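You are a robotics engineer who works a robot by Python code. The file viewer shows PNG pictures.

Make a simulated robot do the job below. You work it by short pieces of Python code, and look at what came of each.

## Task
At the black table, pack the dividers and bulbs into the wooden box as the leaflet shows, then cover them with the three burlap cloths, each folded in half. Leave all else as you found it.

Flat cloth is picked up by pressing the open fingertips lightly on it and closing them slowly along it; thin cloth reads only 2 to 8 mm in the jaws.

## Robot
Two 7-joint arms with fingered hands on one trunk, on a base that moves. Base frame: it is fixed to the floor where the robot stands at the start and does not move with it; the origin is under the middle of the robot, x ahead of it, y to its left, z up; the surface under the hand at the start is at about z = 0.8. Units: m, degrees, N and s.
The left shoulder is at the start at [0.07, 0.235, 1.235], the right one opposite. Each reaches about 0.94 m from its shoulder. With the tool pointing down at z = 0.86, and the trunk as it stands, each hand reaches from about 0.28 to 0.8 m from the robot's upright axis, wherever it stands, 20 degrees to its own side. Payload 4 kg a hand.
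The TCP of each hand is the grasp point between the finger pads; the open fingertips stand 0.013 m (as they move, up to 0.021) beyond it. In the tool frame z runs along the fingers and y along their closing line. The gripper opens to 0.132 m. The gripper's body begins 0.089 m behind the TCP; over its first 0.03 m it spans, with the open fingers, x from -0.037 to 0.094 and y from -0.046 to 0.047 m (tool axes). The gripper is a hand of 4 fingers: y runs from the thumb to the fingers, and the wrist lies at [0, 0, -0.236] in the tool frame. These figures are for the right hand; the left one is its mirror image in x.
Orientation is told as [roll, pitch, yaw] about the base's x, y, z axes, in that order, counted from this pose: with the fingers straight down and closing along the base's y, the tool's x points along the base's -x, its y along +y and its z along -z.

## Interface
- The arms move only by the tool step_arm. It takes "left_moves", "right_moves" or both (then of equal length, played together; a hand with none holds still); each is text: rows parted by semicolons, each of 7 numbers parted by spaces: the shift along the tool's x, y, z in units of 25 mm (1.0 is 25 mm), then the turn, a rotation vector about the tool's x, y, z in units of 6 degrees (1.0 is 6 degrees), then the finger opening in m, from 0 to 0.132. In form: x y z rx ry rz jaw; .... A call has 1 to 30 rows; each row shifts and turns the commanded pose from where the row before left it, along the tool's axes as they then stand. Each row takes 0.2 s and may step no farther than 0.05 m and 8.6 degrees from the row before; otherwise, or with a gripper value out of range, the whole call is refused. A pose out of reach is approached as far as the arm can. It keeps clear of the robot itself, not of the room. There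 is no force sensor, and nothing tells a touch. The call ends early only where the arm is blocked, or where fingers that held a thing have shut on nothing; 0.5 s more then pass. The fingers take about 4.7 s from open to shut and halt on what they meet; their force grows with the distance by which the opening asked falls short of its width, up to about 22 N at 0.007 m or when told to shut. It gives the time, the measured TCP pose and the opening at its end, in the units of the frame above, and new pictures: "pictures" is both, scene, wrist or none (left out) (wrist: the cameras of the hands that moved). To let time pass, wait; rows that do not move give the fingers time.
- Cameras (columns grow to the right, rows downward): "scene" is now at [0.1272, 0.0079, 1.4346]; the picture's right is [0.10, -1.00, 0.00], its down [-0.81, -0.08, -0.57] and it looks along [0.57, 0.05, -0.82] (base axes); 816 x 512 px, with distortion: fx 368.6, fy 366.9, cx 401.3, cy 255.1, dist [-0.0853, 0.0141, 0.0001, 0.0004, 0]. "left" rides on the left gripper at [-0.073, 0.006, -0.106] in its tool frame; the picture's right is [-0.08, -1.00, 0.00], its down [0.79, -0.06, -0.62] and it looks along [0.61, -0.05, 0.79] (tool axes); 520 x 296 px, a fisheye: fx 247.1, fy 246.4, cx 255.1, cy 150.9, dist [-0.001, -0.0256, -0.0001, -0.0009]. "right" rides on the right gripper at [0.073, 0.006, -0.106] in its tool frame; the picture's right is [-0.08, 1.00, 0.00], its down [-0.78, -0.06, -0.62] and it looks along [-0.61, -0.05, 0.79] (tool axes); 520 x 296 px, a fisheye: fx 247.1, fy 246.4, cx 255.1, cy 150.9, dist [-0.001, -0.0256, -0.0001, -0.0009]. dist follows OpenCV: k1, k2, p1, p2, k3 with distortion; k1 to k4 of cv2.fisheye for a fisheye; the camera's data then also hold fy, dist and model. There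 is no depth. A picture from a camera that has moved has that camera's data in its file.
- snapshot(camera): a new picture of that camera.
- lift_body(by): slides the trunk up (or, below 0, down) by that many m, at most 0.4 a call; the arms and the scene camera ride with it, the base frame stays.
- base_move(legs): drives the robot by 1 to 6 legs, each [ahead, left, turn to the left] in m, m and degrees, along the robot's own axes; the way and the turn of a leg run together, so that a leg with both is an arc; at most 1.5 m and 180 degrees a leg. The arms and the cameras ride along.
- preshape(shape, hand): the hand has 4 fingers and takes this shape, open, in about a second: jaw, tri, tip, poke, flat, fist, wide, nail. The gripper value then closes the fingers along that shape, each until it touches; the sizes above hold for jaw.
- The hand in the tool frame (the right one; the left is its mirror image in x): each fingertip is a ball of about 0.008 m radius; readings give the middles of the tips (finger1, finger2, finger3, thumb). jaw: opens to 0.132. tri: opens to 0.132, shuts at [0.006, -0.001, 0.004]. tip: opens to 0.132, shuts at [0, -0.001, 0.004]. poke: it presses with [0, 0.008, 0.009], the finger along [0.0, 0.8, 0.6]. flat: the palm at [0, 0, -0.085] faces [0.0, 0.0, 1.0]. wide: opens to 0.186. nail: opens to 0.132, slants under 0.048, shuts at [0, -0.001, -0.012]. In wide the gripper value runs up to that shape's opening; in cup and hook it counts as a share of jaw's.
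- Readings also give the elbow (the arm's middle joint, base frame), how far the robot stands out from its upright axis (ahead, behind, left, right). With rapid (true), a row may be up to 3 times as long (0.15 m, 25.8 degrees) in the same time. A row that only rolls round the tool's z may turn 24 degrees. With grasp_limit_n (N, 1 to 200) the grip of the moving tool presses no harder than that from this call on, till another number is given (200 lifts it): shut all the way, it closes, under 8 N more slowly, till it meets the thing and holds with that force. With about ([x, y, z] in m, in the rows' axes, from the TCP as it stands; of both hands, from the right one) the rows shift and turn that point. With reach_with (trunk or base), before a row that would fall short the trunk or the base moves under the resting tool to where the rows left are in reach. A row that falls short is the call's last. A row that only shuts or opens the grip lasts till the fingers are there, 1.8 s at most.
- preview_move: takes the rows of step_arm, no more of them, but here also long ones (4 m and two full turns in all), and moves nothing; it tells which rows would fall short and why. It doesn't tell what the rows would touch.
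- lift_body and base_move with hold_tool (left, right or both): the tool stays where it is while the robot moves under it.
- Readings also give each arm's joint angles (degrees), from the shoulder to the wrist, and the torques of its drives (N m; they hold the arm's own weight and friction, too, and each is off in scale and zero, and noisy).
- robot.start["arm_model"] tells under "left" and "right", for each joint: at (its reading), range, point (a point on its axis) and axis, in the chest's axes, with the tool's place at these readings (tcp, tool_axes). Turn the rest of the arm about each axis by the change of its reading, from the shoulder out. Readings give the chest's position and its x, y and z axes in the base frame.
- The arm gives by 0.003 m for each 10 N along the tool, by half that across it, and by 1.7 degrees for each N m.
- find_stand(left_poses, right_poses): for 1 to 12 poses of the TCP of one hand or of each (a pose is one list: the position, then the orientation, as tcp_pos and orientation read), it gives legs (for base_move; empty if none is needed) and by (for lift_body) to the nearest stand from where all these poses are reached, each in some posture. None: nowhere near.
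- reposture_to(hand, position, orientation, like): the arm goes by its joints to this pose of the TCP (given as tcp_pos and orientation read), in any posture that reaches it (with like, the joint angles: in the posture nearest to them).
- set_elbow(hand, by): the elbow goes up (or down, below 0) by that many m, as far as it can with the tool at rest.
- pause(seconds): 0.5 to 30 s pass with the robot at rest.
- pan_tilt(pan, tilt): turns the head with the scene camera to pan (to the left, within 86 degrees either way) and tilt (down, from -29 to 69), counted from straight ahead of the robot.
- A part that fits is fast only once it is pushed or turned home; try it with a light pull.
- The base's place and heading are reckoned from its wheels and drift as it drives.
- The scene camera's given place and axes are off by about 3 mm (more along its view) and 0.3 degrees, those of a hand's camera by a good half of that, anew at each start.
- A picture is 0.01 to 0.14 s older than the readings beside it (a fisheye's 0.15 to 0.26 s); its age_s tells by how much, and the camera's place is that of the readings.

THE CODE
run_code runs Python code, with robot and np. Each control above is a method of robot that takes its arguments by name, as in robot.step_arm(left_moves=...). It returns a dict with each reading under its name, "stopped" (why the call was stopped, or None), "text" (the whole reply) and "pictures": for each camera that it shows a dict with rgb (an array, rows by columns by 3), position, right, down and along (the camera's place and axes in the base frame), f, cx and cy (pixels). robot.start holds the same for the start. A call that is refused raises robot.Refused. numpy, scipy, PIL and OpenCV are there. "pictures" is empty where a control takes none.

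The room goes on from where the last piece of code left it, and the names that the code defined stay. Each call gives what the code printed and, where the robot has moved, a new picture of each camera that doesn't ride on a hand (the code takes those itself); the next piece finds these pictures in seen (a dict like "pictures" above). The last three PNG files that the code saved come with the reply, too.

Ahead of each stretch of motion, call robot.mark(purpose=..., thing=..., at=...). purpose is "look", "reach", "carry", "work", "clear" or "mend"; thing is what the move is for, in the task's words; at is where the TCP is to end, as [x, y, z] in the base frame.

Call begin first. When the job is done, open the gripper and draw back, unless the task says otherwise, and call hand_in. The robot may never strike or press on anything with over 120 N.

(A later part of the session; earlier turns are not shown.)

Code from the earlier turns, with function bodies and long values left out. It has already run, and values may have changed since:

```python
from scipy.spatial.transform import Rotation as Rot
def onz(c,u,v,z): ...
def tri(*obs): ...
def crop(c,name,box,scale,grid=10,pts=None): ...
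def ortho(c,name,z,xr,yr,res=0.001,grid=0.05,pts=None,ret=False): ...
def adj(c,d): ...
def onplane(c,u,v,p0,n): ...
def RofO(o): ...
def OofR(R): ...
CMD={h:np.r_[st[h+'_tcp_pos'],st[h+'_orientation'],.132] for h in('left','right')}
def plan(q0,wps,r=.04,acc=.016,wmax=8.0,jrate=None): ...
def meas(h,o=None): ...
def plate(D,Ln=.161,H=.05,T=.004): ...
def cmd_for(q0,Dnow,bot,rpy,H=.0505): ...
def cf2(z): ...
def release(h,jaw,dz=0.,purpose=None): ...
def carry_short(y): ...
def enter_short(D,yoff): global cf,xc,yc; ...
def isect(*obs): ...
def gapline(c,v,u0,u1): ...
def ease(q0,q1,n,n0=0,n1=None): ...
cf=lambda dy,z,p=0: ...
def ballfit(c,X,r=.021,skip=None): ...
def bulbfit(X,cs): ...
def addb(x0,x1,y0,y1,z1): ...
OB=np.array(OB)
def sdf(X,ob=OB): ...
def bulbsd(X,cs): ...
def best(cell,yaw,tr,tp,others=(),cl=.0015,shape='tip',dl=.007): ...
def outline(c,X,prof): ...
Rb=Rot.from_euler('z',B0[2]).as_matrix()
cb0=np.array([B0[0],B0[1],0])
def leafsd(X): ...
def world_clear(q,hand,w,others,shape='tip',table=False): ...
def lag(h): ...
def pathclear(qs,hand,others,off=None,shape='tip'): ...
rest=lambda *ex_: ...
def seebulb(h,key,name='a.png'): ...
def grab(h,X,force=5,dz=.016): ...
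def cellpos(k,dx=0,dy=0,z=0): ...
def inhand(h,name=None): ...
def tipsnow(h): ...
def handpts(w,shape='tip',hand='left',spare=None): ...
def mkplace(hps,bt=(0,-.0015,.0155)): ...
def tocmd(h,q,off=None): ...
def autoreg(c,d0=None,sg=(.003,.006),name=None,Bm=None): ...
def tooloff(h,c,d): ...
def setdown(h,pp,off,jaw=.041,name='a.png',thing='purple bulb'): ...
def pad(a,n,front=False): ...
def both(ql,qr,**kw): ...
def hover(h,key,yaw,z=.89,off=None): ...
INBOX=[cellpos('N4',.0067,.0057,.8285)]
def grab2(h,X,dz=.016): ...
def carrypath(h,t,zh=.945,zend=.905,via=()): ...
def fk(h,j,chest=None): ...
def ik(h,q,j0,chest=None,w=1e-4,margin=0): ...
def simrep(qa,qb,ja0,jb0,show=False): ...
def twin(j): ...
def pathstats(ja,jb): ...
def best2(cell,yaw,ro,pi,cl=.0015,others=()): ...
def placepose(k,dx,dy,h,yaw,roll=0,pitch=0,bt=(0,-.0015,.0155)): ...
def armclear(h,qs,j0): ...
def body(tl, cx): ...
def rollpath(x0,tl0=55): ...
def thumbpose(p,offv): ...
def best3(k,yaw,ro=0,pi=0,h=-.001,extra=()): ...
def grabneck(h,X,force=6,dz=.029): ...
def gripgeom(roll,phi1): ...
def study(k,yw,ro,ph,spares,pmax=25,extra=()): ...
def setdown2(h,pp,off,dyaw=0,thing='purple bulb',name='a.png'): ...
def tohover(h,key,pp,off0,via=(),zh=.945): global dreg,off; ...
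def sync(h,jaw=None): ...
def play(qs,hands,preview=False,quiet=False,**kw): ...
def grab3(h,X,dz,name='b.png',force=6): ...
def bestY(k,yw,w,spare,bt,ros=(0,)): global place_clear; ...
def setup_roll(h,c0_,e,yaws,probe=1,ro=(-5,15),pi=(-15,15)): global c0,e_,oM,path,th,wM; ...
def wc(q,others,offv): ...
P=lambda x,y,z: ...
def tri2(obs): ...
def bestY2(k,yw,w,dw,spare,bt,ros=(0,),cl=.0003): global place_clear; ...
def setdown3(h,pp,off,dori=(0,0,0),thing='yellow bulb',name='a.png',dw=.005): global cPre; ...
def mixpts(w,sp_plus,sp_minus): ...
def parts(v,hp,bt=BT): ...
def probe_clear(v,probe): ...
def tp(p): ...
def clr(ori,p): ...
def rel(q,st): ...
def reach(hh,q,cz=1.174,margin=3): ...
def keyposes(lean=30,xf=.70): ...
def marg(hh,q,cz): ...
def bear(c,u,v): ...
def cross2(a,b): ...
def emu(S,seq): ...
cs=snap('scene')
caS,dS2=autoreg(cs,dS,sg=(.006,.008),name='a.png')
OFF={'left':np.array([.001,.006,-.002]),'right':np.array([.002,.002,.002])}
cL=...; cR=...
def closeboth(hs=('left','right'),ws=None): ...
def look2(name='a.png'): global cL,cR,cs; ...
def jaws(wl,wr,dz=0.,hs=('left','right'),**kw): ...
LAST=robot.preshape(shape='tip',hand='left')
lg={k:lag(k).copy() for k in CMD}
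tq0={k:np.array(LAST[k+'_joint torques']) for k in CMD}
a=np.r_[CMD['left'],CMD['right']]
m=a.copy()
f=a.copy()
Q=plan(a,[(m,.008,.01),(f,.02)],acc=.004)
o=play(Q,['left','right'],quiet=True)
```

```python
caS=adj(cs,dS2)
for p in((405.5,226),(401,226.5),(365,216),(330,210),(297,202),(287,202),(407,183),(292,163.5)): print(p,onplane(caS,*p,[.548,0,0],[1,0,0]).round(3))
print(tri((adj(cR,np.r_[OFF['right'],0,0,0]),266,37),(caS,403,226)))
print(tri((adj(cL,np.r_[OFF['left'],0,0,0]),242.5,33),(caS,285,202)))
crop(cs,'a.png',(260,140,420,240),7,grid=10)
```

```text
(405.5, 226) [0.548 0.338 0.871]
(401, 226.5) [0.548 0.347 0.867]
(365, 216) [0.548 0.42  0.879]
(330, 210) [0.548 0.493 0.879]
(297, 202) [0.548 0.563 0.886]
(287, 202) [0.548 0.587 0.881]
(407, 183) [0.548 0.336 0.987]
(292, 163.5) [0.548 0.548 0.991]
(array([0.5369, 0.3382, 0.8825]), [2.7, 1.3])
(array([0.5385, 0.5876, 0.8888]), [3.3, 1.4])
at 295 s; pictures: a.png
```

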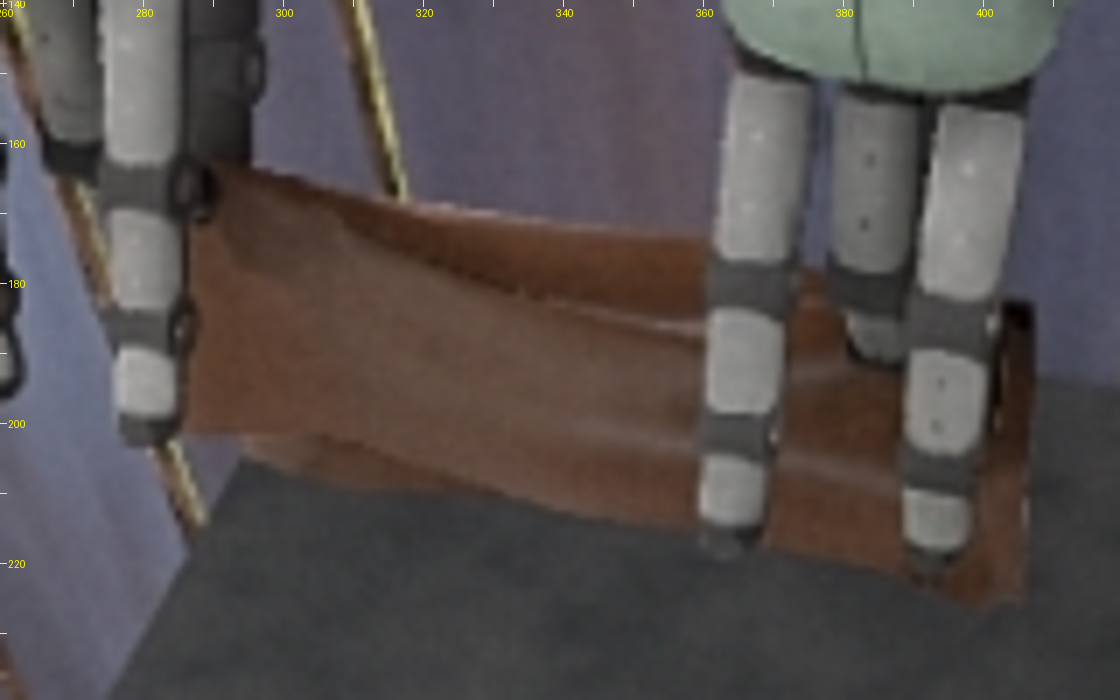

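```python
OFFB={'left':np.array([.001,.009,-.002]),'right':np.array([.002,.002,.002])}
def laypath(xe,zs,L=.105,yc=.0905,sep=.1905,side=6):
    # (dx from the edge line, height of the pinch over the support, lean)
    W=[(.008,L+.007,24),(-.010,L-.005,21),(-.060,.066*L/.105,10),(-(L-.018),.043,2),(-(L-.002),.021,0)]
    out=[]
    for dx,hh,le in W:
        q=[]
        for k,sg in(('left',1),('right',-1)):
            ori=[-le,0,90] if k=='right' else OofR(Rot.from_euler('x',-side,degrees=True).as_matrix()@RofO([-le,0,90]))
            ori=np.array(ori,float); p=np.array([xe+dx,yc+sg*sep/2,zs+hh])-RofO(ori)@PINCH[k]-OFFB[k]
            q+=[*p,*ori,0.]
        out.append(q)
    return np.array(out)
PINCH={'left':np.array([0,-.002,.003]),'right':np.array([0,.005,.004])}
LP=laypath(.650,.866); print(LP.round(3)); print(RofO(LP[0,3:6])[:,2])
def clr2(Q,w=.004,spare=1.2,offs=None):
    out=[]
    for q in np.atleast_2d(Q):
        r=[]
        for i,k in enumerate(('left','right')):
            qq=q[7*i:7*i+7]; P,Rr,I=handpts(max(w,qq[6]),'tip',k,spare=spare if qq[6]<.03 else 0); X=qq[:3]+(offs or OFFB)[k]+P@RofO(qq[3:6]).T
            r.append(int(1000*(np.minimum(np.minimum(sdf((X-cb0)@Rb,np.delete(OB,5,0)),leafsd(X)),.77-X[:,0])-Rr).min()))
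        out.append(tuple(r))
    return out
a=np.r_[CMD['left'],CMD['right']]
up=a.copy(); up[[2,9]]+=.03
ov=LP[0].copy(); ov[[2,9]]+=.035
mid=(up+ov)/2; mid[[0,7]]-=.015
Qc=plan(a,[(up,.02,.025),(mid,.03,.08),(ov,.03)],acc=.006)
Ql=plan(ov,[(LP[0],.01,.01)]+[(q,.01,.02) for q in LP[1:]],acc=.004)
print(len(Qc),len(Ql),clr2(Ql))
pv=play(Qc,['left','right'],preview=True); pv=play(np.vstack([Qc[::2],Ql]),['left','right'],preview=True)
```

```text
[[ 6.54e-01  1.77e-01  9.82e-01 -2.40e+01  6.00e+00  9.00e+01  0.00e+00
   6.59e-01 -7.00e-03  9.82e-01 -2.40e+01  0.00e+00  9.00e+01  0.00e+00]
 [ 6.36e-01  1.77e-01  9.70e-01 -2.10e+01  6.00e+00  9.00e+01  0.00e+00
   6.41e-01 -7.00e-03  9.70e-01 -2.10e+01  0.00e+00  9.00e+01  0.00e+00]
 [ 5.87e-01  1.77e-01  9.37e-01 -1.00e+01  6.00e+00  9.00e+01  0.00e+00
   5.92e-01 -7.00e-03  9.35e-01 -1.00e+01  0.00e+00  9.00e+01  0.00e+00]
 [ 5.60e-01  1.77e-01  9.14e-01 -2.00e+00  6.00e+00  9.00e+01  0.00e+00
   5.66e-01 -7.00e-03  9.11e-01 -2.00e+00  0.00e+00  9.00e+01  0.00e+00]
 [ 5.44e-01  1.77e-01  8.92e-01  0.00e+00  6.00e+00  9.00e+01  0.00e+00
   5.50e-01 -7.00e-03  8.89e-01  0.00e+00  0.00e+00  9.00e+01  0.00e+00]]
[ 0.40673664 -0.0954915  -0.90854096]
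19 21 [(79, 73), (79, 73), (71, 73), (62, 64), (55, 57), (51, 52), (48, 49), (45, 46), (43, 43), (39, 40), (31, 38), (24, 31), (18, 24), (14, 18), (10, 15), (8, 11), (7, 7), (10, 6), (11, 9), (5, 11), (3, 9)]
19 rows; every row is in reach
left fingertips at the last pose, as now bent (base frame): [[0.585, 0.197, 0.979], [0.648, 0.177, 1.011], [0.577, 0.151, 0.984], [0.665, 0.178, 1.019]]
right fingertips at the last pose, as now bent (base frame): [[0.589, -0.03, 0.982], [0.647, -0.008, 1.007], [0.58, 0.016, 0.98], [0.663, -0.008, 1.015]]
31 rows; every row is in reach
left fingertips at the last pose, as now bent (base frame): [[0.467, 0.2, 0.885], [0.537, 0.178, 0.889], [0.46, 0.155, 0.893], [0.555, 0.178, 0.889]]
right fingertips at the last pose, as now bent (base frame): [[0.472, -0.03, 0.884], [0.535, -0.007, 0.883], [0.463, 0.016, 0.886], [0.553, -0.007, 0.885]]
at 295 s; pictures: scene
```

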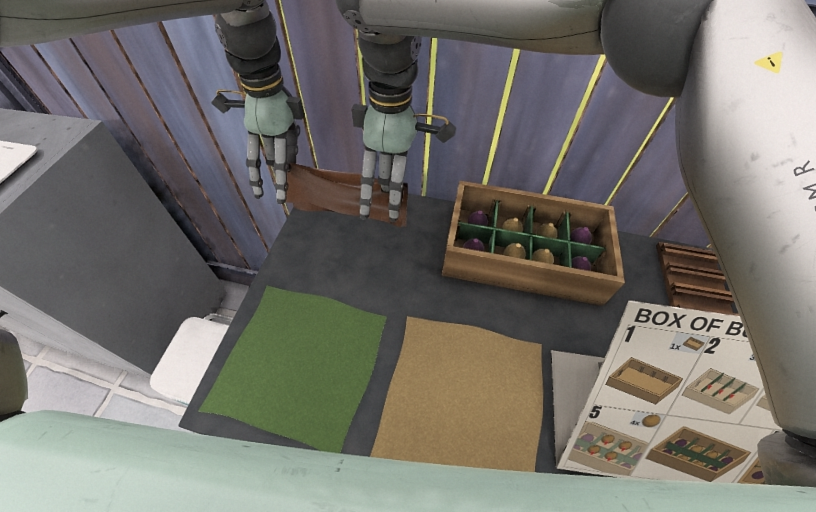

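```python
robot.mark(purpose='carry',thing='brown burlap cloth',at=[.548,.09,.89])
o=play(Qc,['left','right'],quiet=True)
for k in CMD: print(k,meas(k).round(4).tolist(),lag(k).round(4))
look2(); crop(cs,'b.png',(420,100,680,320),4,grid=0)
caL,dL=autoreg(cL,np.r_[OFFB['left'],0,0,0],sg=(.004,.008)); caR,dR=autoreg(cR,np.r_[OFFB['right'],0,0,0],sg=(.004,.008))
print(tooloff('left',cL,dL).round(4),tooloff('right',cR,dR).round(4))
```

```text
left [0.6535, 0.1779, 1.0166, -24.1, 6.0, 90.0, 0.0078] [-0.0005  0.0009 -0.0003]
right [0.6578, -0.0074, 1.0164, -24.0, -0.3, 90.2, 0.0057] [-0.0011 -0.0006 -0.0003]
reg [ 0.0016  0.0062 -0.0024 -0.0007 -0.0068  0.0136] [('iF', 12, -0.0), ('iL', 12, 0.1), ('iN', 24, -0.2), ('iR', 15, -0.1), ('oF', 7, 0.2), ('oL', 4, -0.8), ('oN', 24, 0.1), ('oR', 13, 0.0)]
reg [ 0.0018 -0.      0.0011  0.0069 -0.0059 -0.0085] [('iF', 19, -0.0), ('iL', 27, 0.0), ('iN', 18, 0.0), ('iR', 69, 0.1), ('oF', 9, -0.0), ('oL', 26, -0.1), ('oN', 18, 0.0), ('oR', 44, -0.1)]
[ 0.0033  0.0068 -0.002 ] [0.003  0.0002 0.0019]
at 300 s; pictures: scene, a.png, b.png
```

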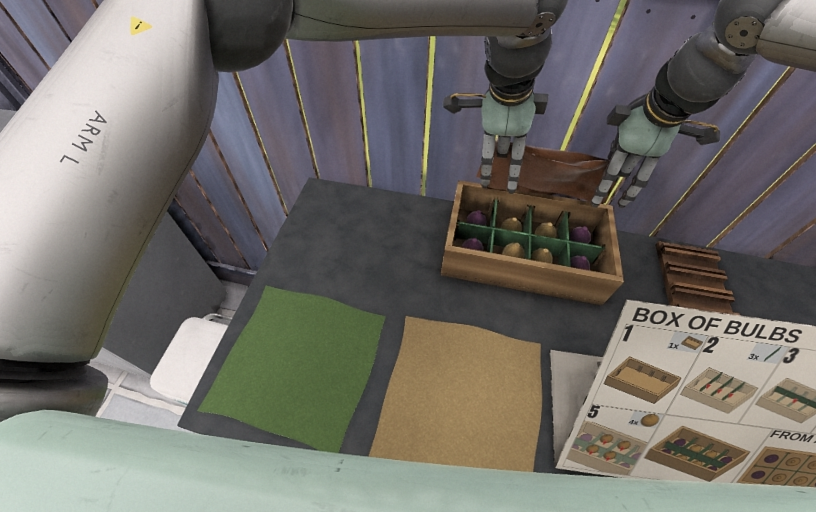

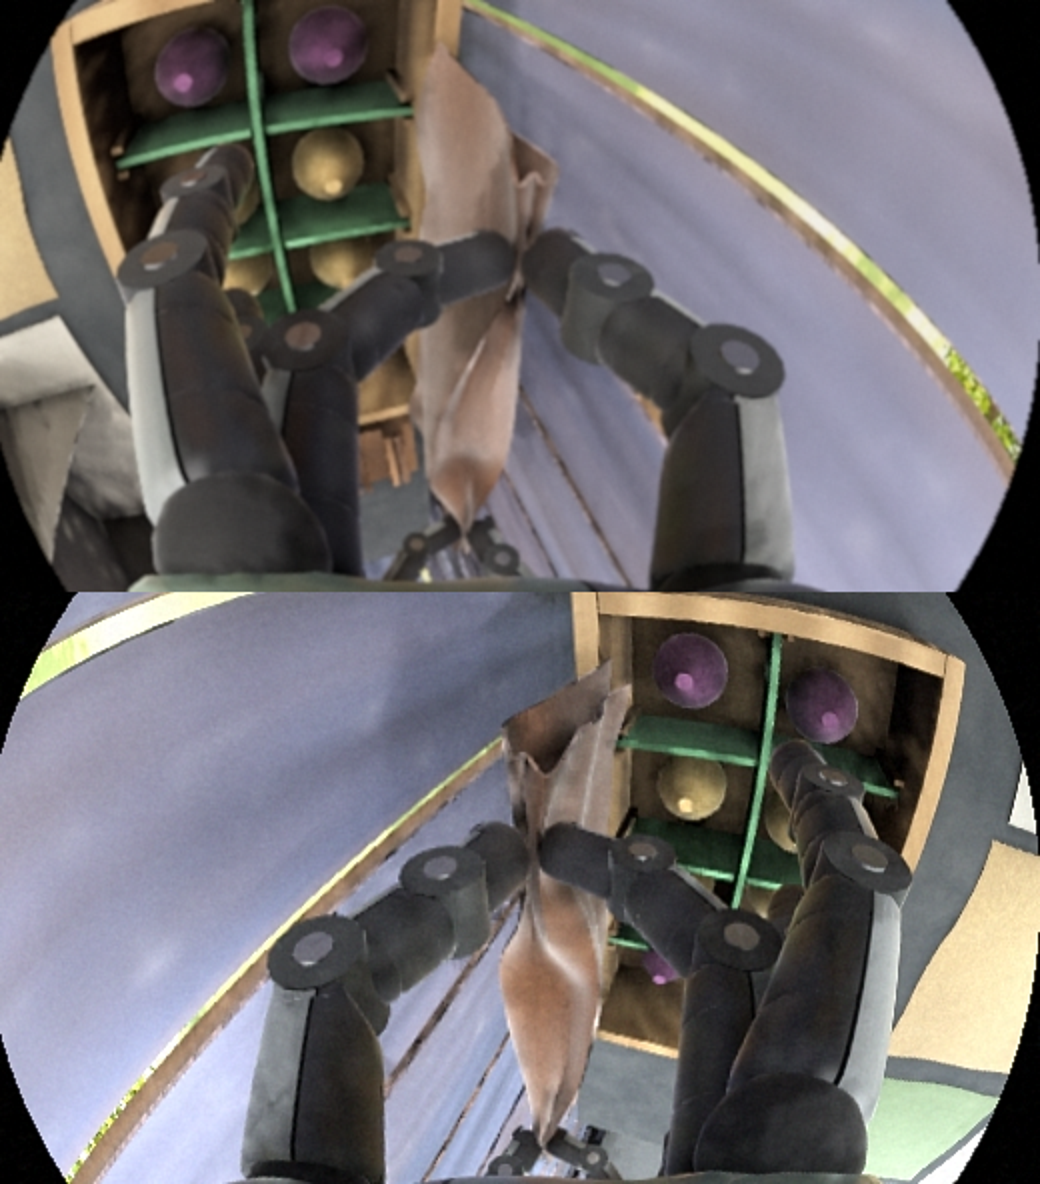

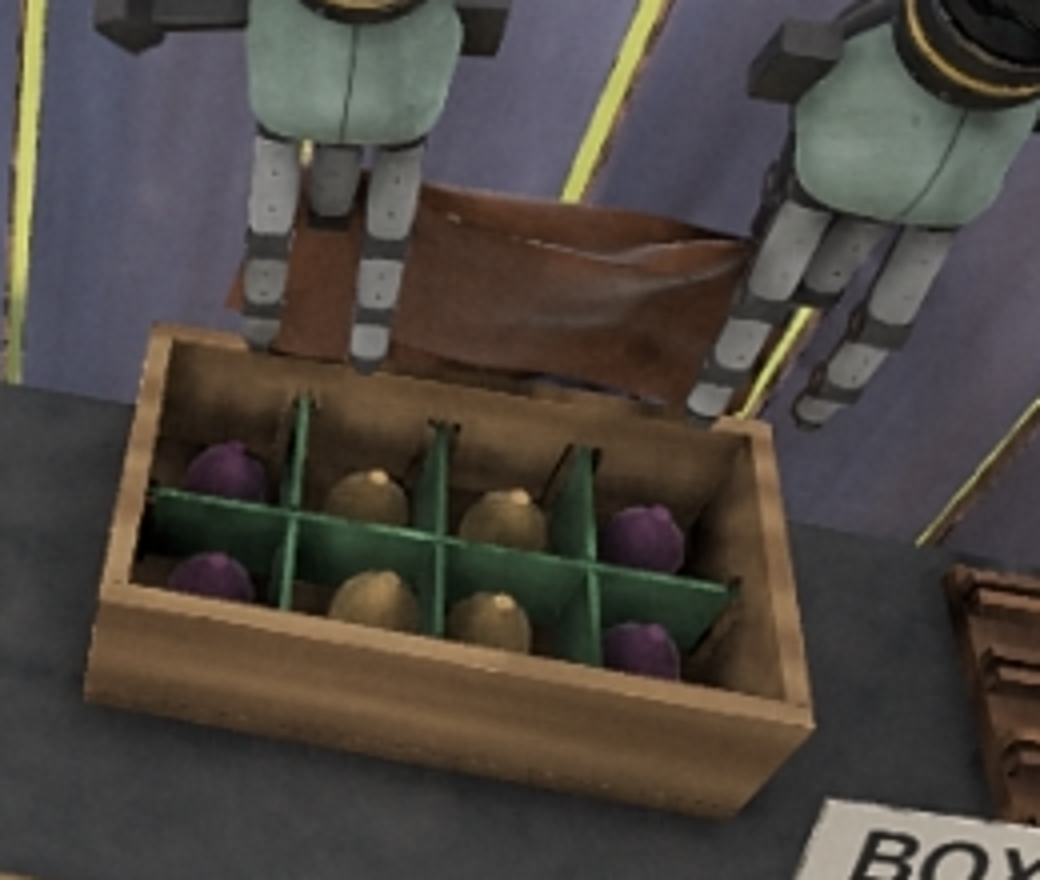

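```python
OFFB={'left':np.array([.003,.007,-.002]),'right':np.array([.003,.0005,.002])}
LP=laypath(.650,.866); a=np.r_[CMD['left'],CMD['right']]
w0=LP[0].copy(); w0[[0,7]]-=.012; w0[[2,9]]+=.018; w1=LP[1].copy(); w1[[0,7]]-=.006
Q=plan(a,[(w0,.01,.01),(w1,.01,.015),(LP[2],.01)],acc=.004)
o=play(Q,['left','right'],quiet=True)
look2(); crop(cs,'b.png',(420,100,680,320),4,grid=0)
```

```text
at 304 s; pictures: scene, a.png, b.png
```

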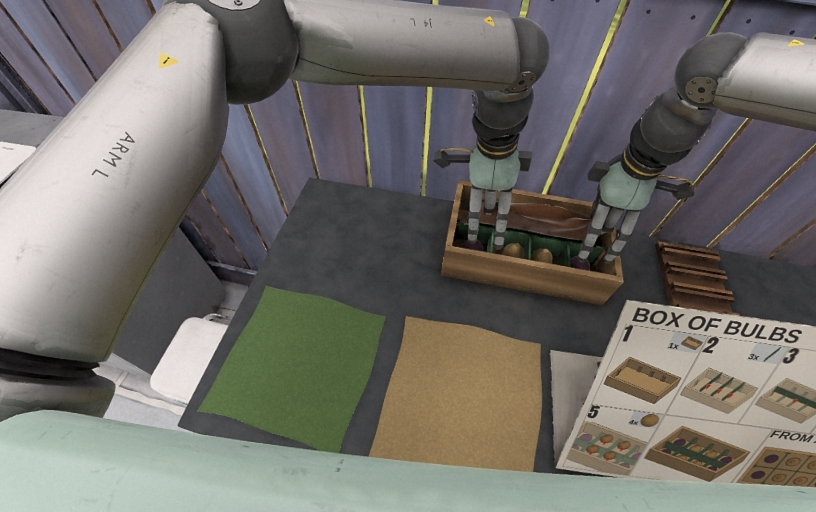

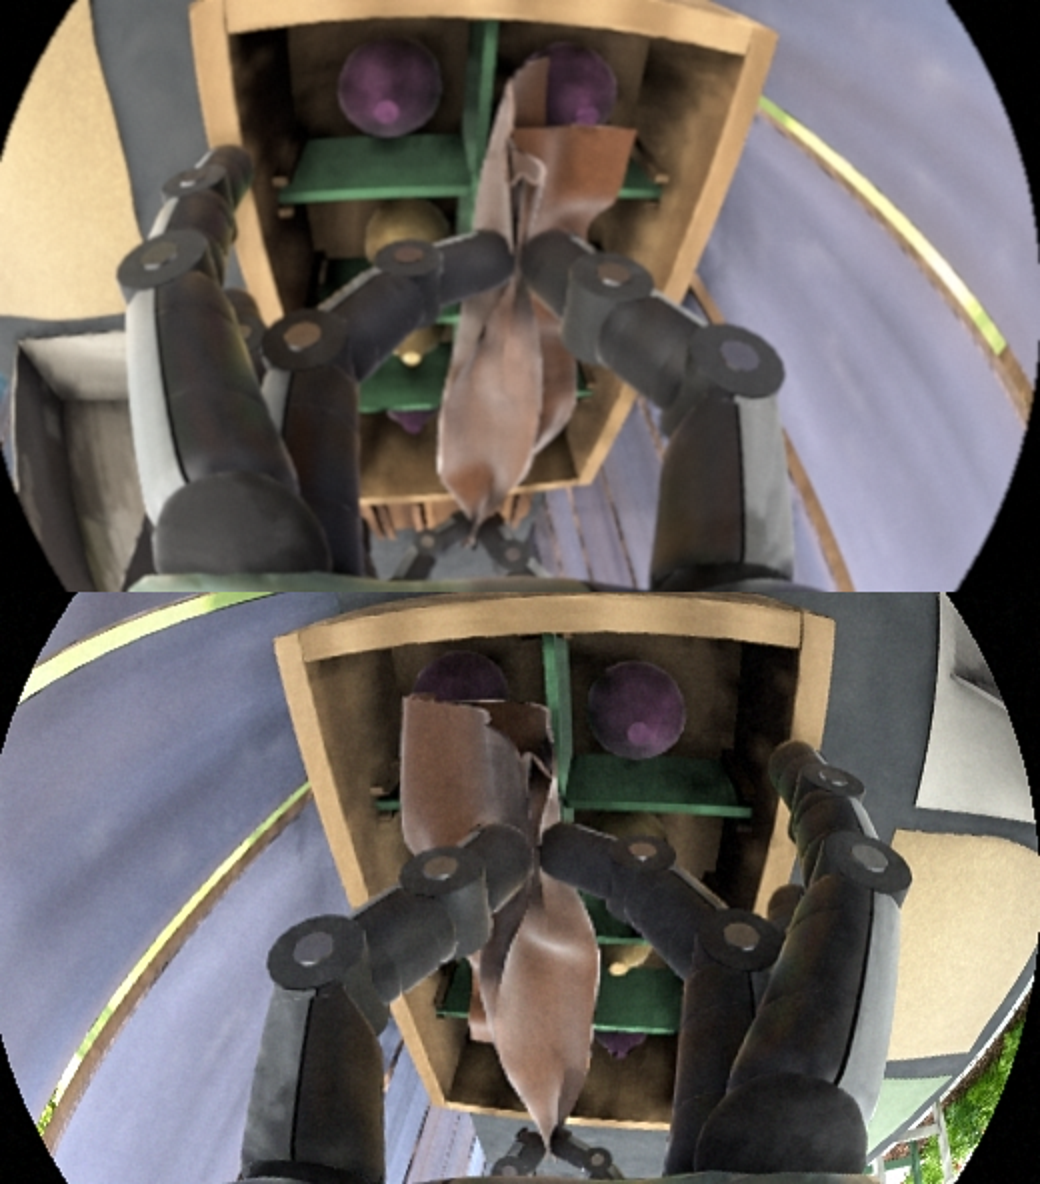

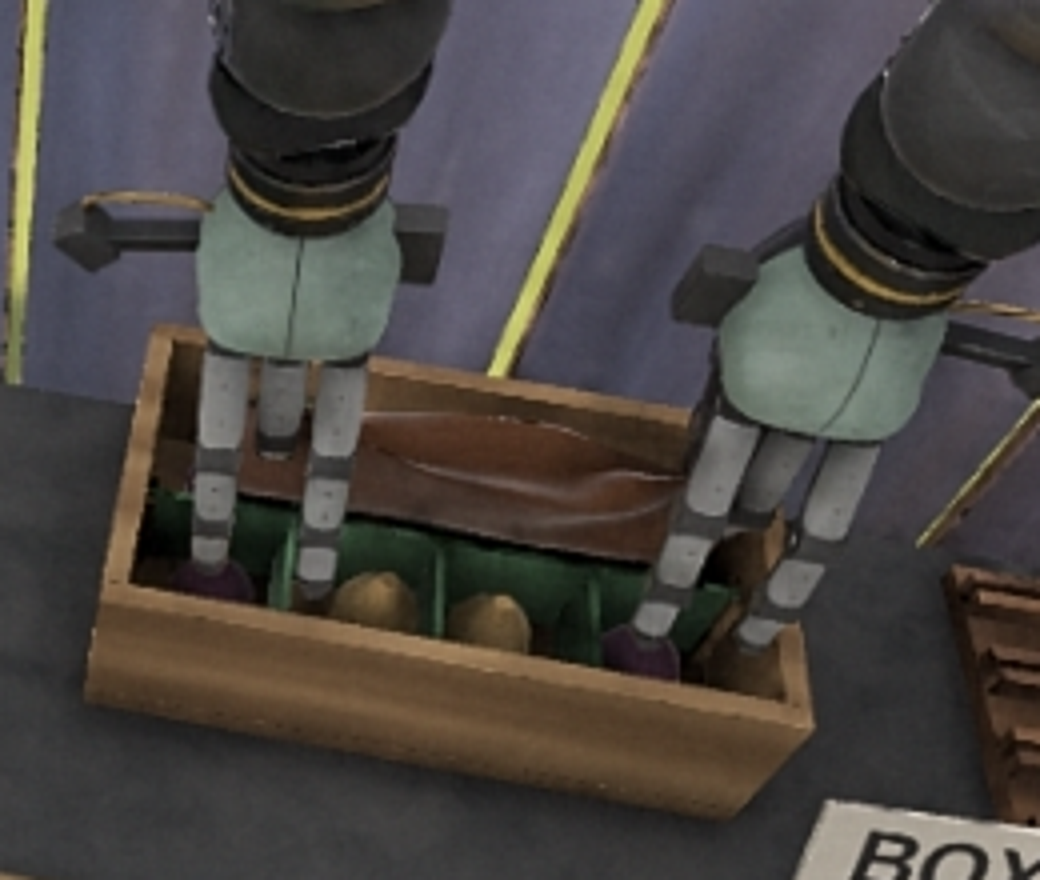

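```python
a=np.r_[CMD['left'],CMD['right']]
Q=plan(a,[(LP[3],.009,.015),(LP[4],.007)],acc=.004); print(clr2(Q))
o=play(Q,['left','right'],quiet=True)
for k in CMD: print(k,meas(k).round(4).tolist(),lag(k).round(4))
look2(); crop(cs,'b.png',(420,100,680,320),4,grid=0)
```

```text
[(16, 22), (15, 20), (12, 17), (9, 14), (8, 10), (8, 7), (9, 6), (12, 7), (10, 9), (5, 10), (3, 9)]
left [0.5411, 0.1804, 0.8914, -0.2, 6.1, 89.8, 0.0078] [-0.0009  0.0013 -0.0006]
right [0.548, -0.0057, 0.8881, -0.4, -0.1, 90.0, 0.0057] [-0.001  -0.0004 -0.0009]
at 306 s; pictures: scene, a.png, b.png
```

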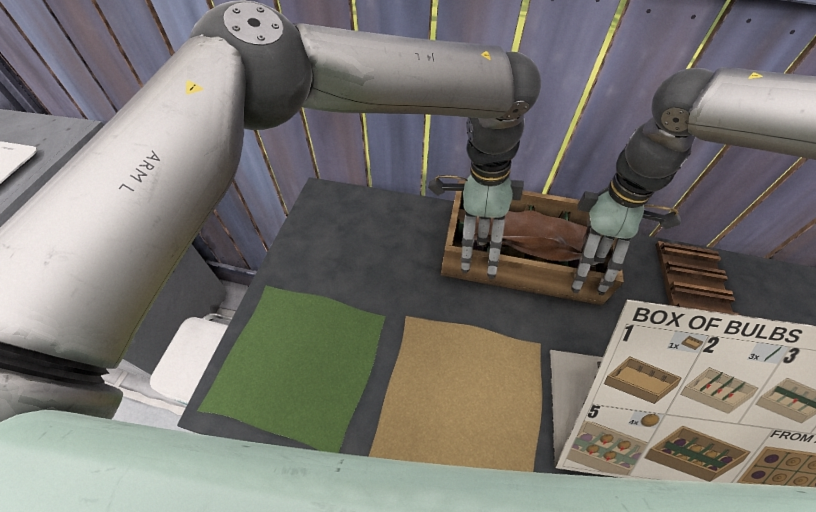

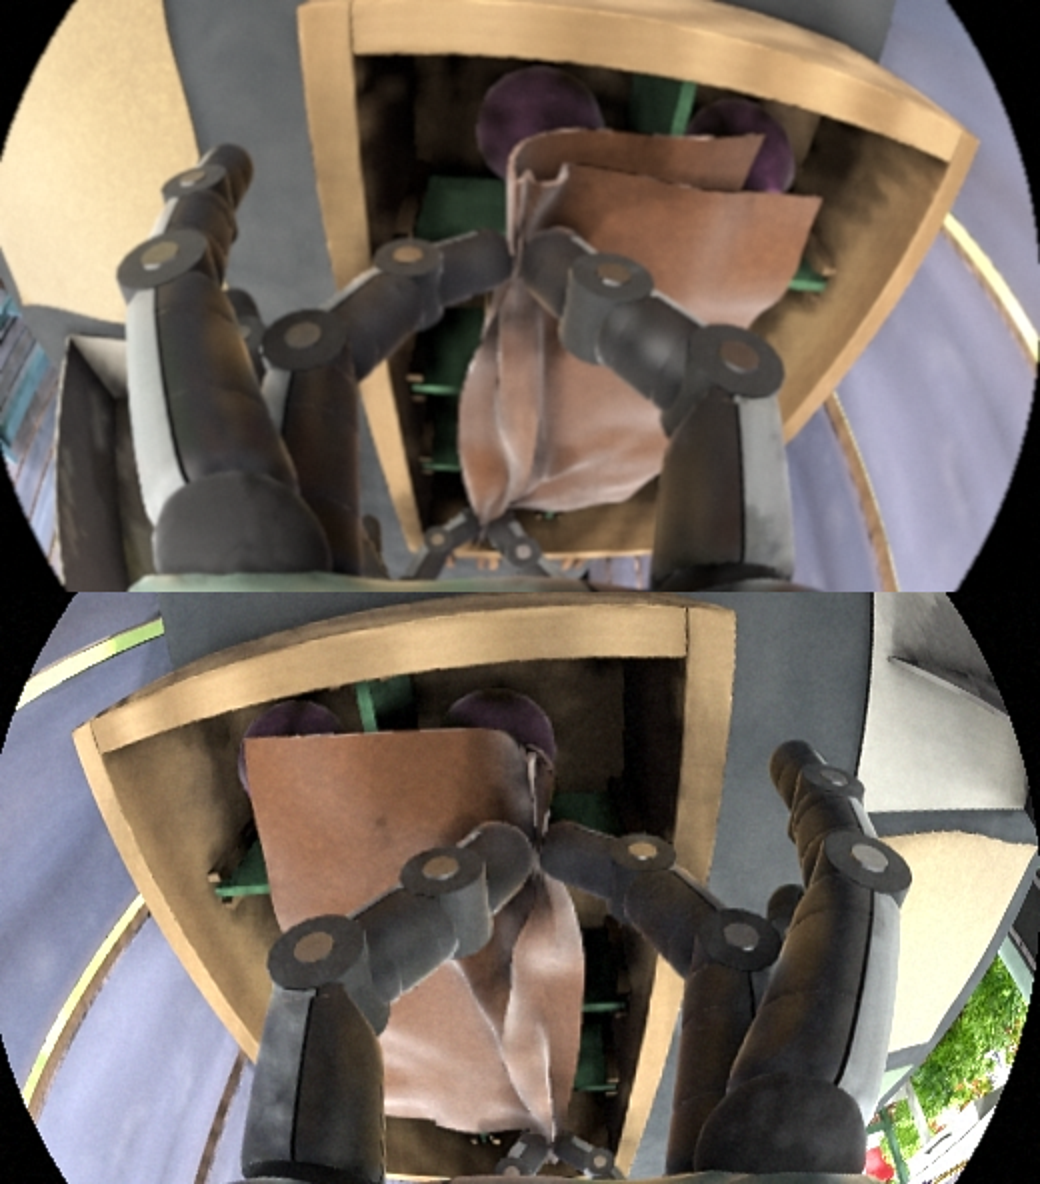

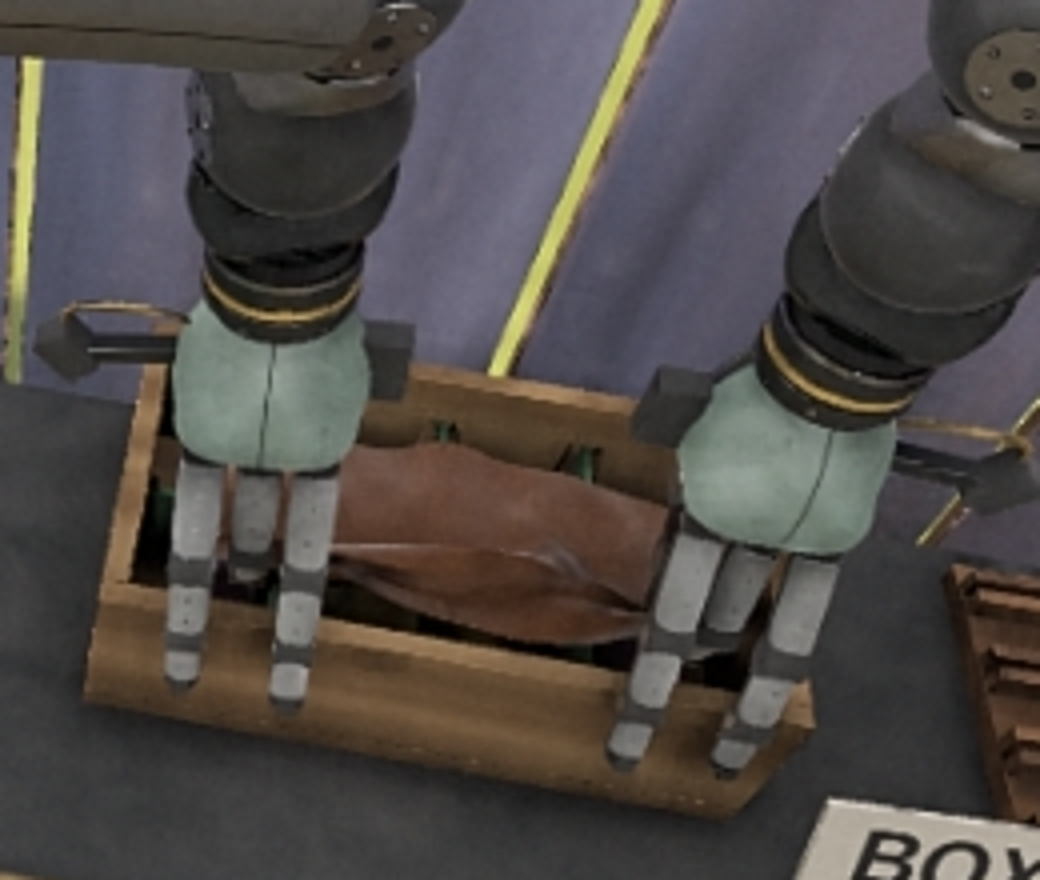

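```python
robot.mark(purpose='clear',thing='brown burlap cloth',at=[.548,.09,.96])
def letgo():
    a=np.r_[CMD['left'],CMD['right']]
    def st(dz,w,dx=0):
        q=a.copy(); q[[2,9]]+=dz; q[[6,13]]=w; q[[0,7]]+=dx; return q
    return np.array([st(.003,.013),st(.006,.017),st(.009,.021),st(.013,.025),st(.019,.03),st(.028,.035),st(.04,.04),st(.053,.045),st(.064,.05),st(.07,.05)])
Q=letgo(); print(clr2(Q))
o=play(Q,['left','right'],quiet=True)
look2(); crop(cs,'b.png',(420,100,680,320),4,grid=0)
```

```text
[(4, 9), (6, 11), (7, 12), (9, 14), (12, 17), (18, 22), (29, 32), (41, 43), (51, 53), (57, 59)]
at 309 s; pictures: scene, a.png, b.png
```

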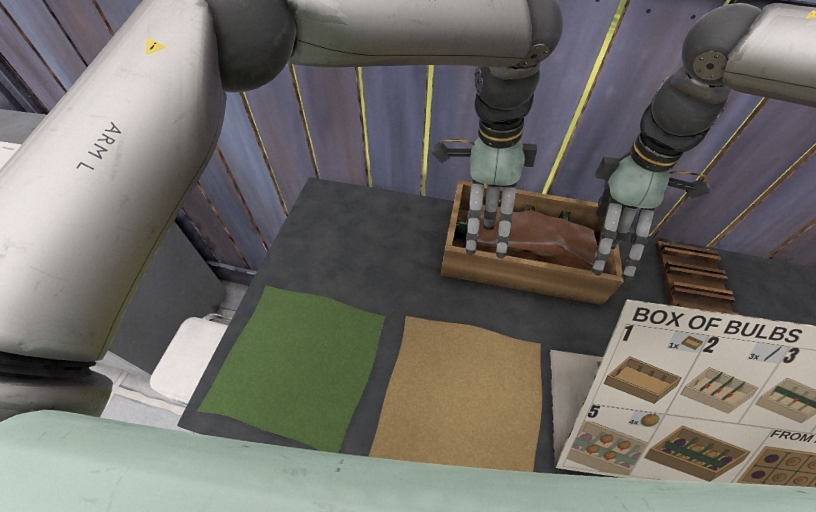

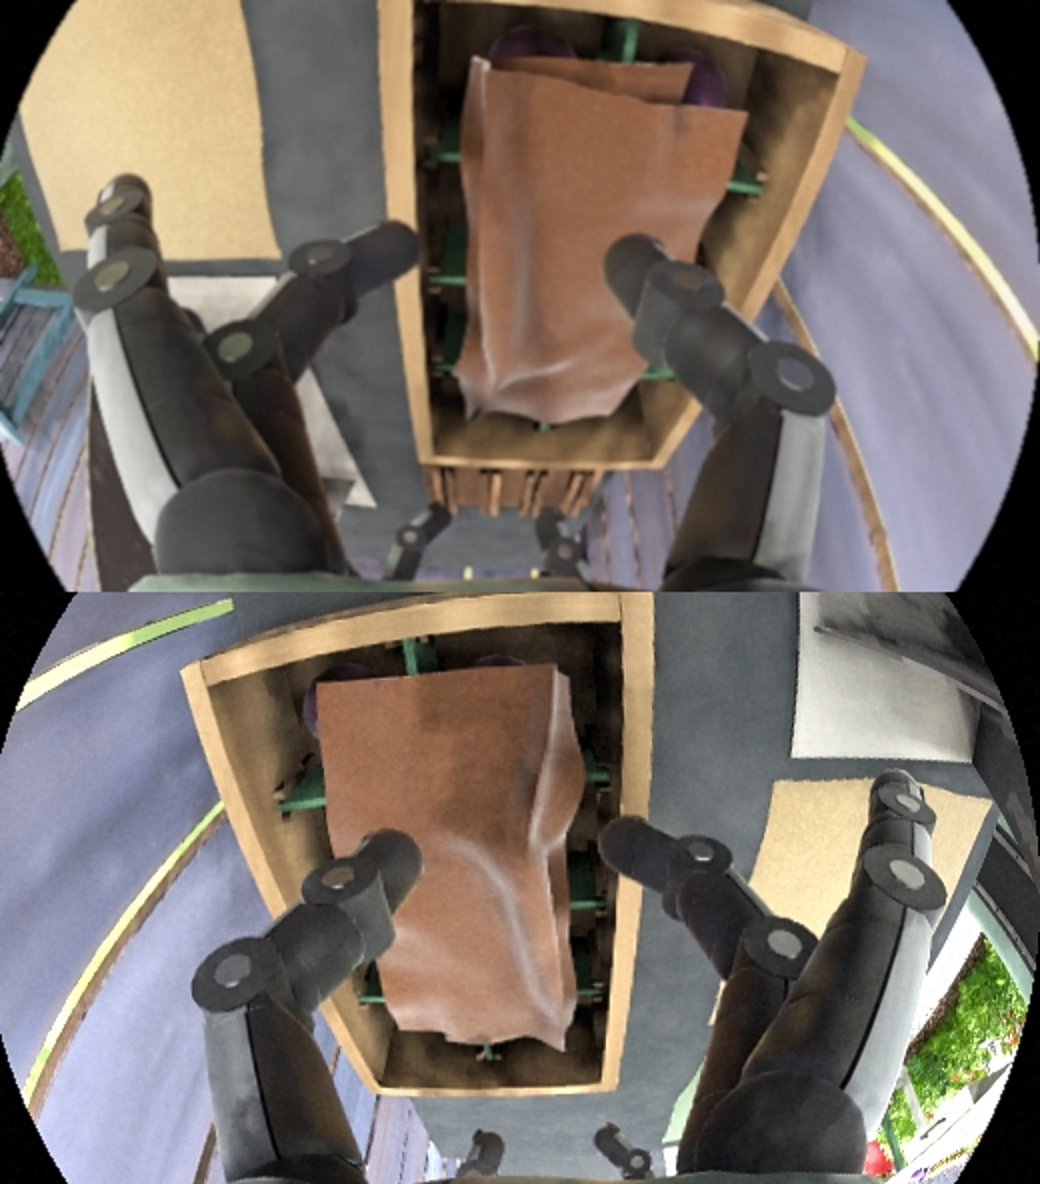

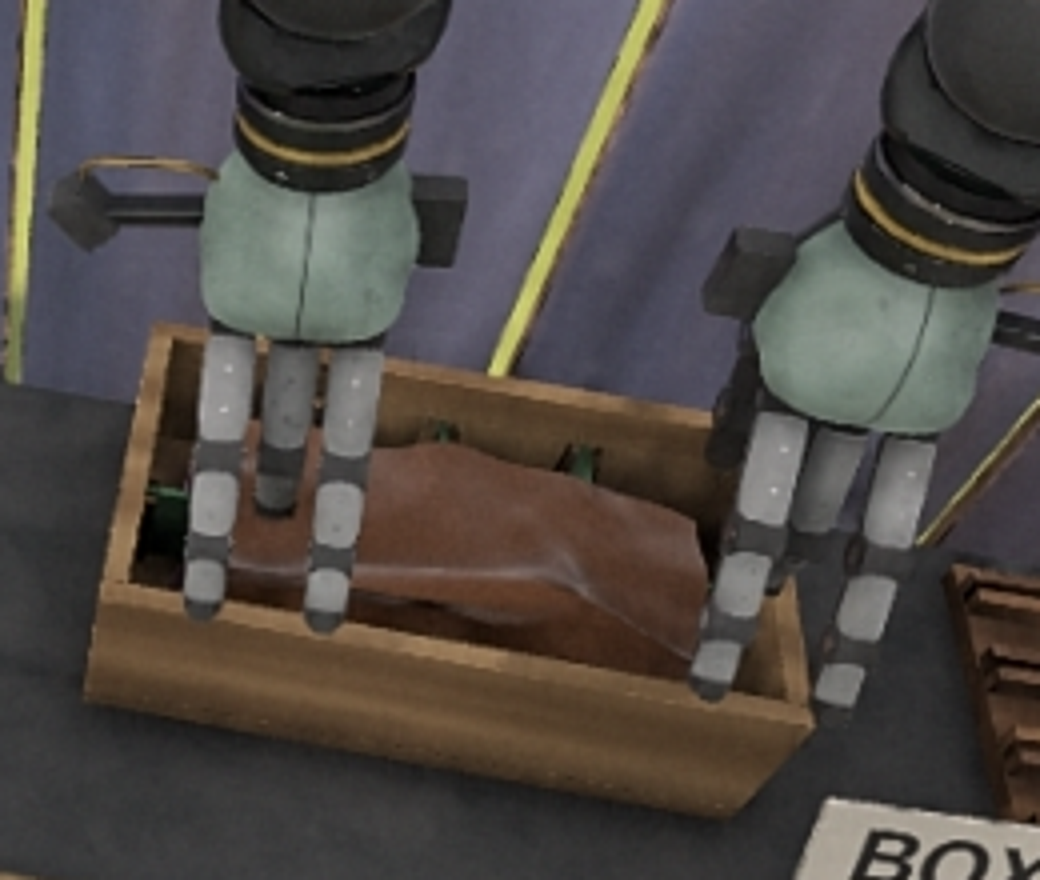

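```python
def boxview(z=.868):
    global caL,caR,dL,dR
    caL,dL=autoreg(cL,np.r_[OFFB['left'],0,0,0],sg=(.004,.008)); caR,dR=autoreg(cR,np.r_[OFFB['right'],0,0,0],sg=(.004,.008))
    print(tooloff('left',cL,dL).round(4),tooloff('right',cR,dR).round(4))
    ortho(caL,'a.png',z,(.48,.70),(-.08,.27),res=.0004,pts=INBOX); ortho(caR,'b.png',z,(.48,.70),(-.08,.27),res=.0004,pts=INBOX)
boxview()
print([onz(caL,*p,.868).round(3) for p in((372.5,55.5),(346,32),(237,29))],[onz(caR,*p,.868).round(3) for p in((158,46),(279,37),(284,42))])
```

```text
reg [ 0.0026  0.0036 -0.0023  0.003  -0.0027  0.009 ] [('iF', 45, -0.0), ('iL', 30, 0.2), ('iN', 54, -0.1), ('iR', 69, -0.2), ('oF', 45, -0.2), ('oL', 12, -0.1), ('oN', 54, 0.2), ('oR', 69, 0.1)]
reg [ 0.001   0.001   0.0013  0.0051 -0.0064 -0.0065] [('iF', 45, -0.2), ('iL', 54, 0.1), ('iN', 54, 0.0), ('iR', 69, 0.1), ('oF', 43, 0.0), ('oL', 54, -0.0), ('oN', 54, 0.0), ('oR', 46, -0.2)]
[ 0.0037  0.004  -0.0025] [0.0022 0.0014 0.0017]
[array([0.644, 0.207, 0.868]), array([0.614, 0.222, 0.868]), array([0.528, 0.213, 0.868])] [array([ 0.63 , -0.04 ,  0.868]), array([ 0.53 , -0.035,  0.868]), array([ 0.526, -0.031,  0.868])]
at 309 s; pictures: a.png, b.png
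```

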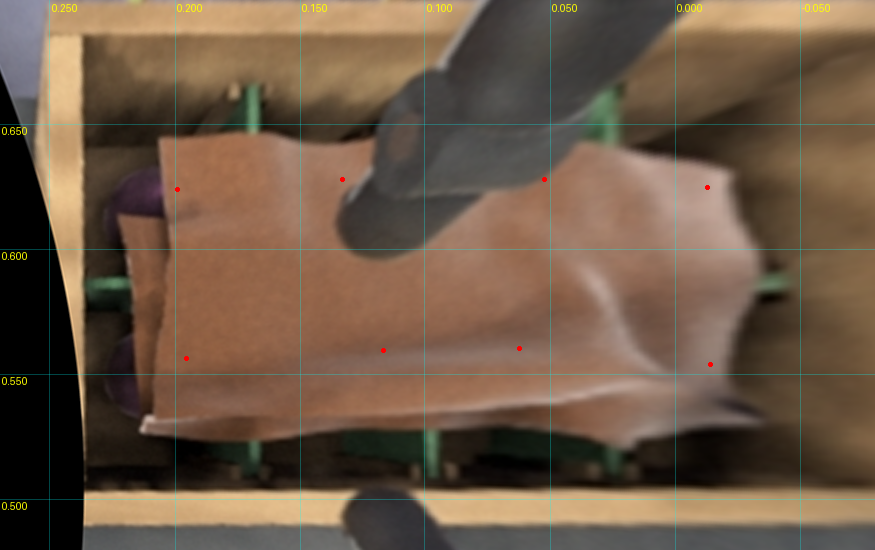

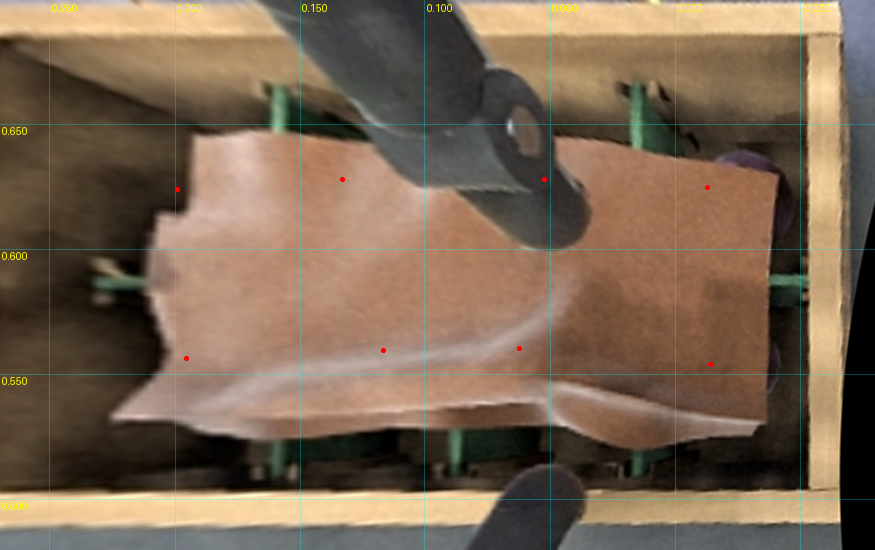

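```python
crop(cR,'a.png',(170,190,300,250),8,grid=10); crop(cL,'b.png',(210,170,340,230),8,grid=10); crop(cL,'c.png',(220,10,390,90),6,grid=10)
```

```text
at 309 s; pictures: a.png, b.png, c.png
```

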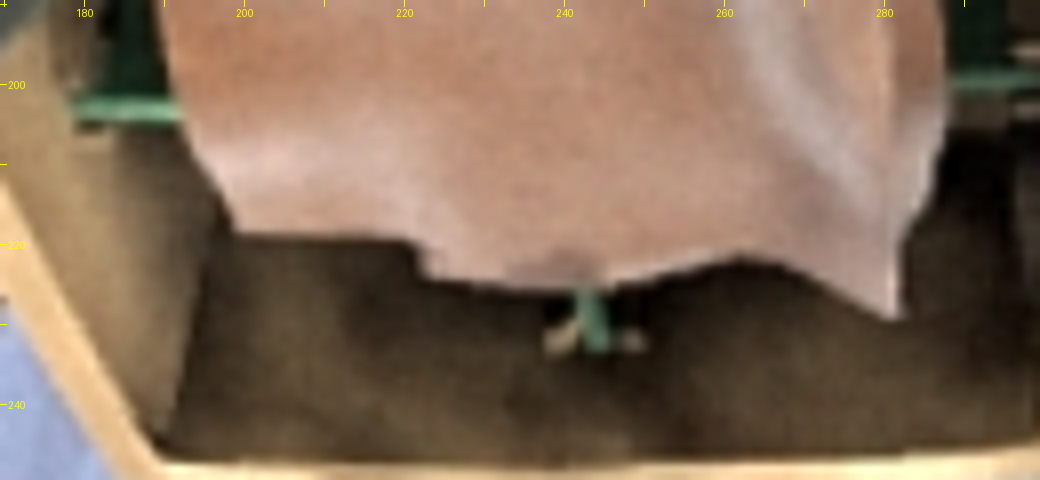

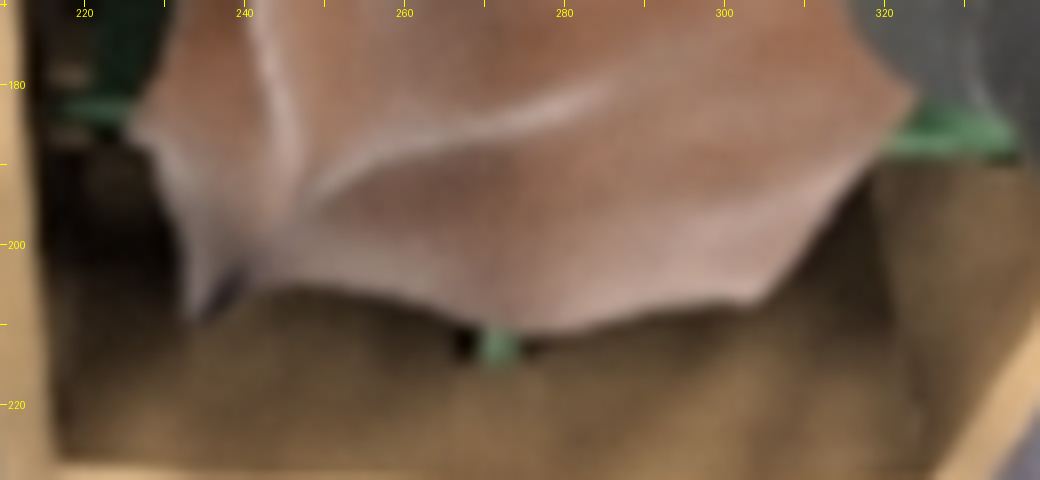

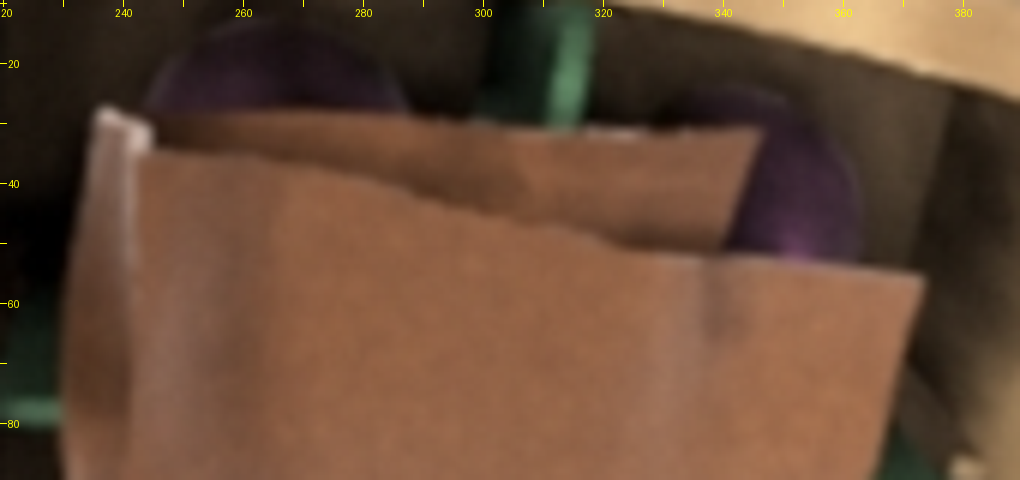

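```python
print('upper L',tri((caL,373.5,55.5),(caR,199,218.5))); print('lower L',tri((caL,347,31),(caR,222.5,224)))
print('upper R',tri((caL,304.5,207),(caR,158,46))); print('fold L',tri((caL,237,28),(caR,281.5,229)),'fold R',tri((caL,233.5,209),(caR,279,37)))
caS,dS2=autoreg(cs,dS2,sg=(.003,.004)); ortho(caS,'a.png',.803,(.10,.42),(.02,.63),res=.0005)
```

```text
upper L (array([0.6503, 0.204 , 0.8593]), [0.6, 0.4])
lower L (array([0.619 , 0.2209, 0.8578]), [0.1, 0.1])
upper R (array([ 0.6365, -0.038 ,  0.8563]), [0.7, 1.1])
fold L (array([0.5307, 0.2156, 0.874 ]), [3.2, 1.7]) fold R (array([ 0.5305, -0.0349,  0.8672]), [0.6, 1.1])
reg [ 0.0011  0.0041 -0.0014 -0.0003 -0.0002 -0.0052] [('iF', 24, 0.1), ('iL', 69, 0.1), ('iN', 33, -0.0), ('iR', 12, 0.2), ('oF', 24, -0.1), ('oL', 69, -0.1), ('oN', 33, -0.0), ('oR', 7, -0.3)]
at 309 s; pictures: a.png
```

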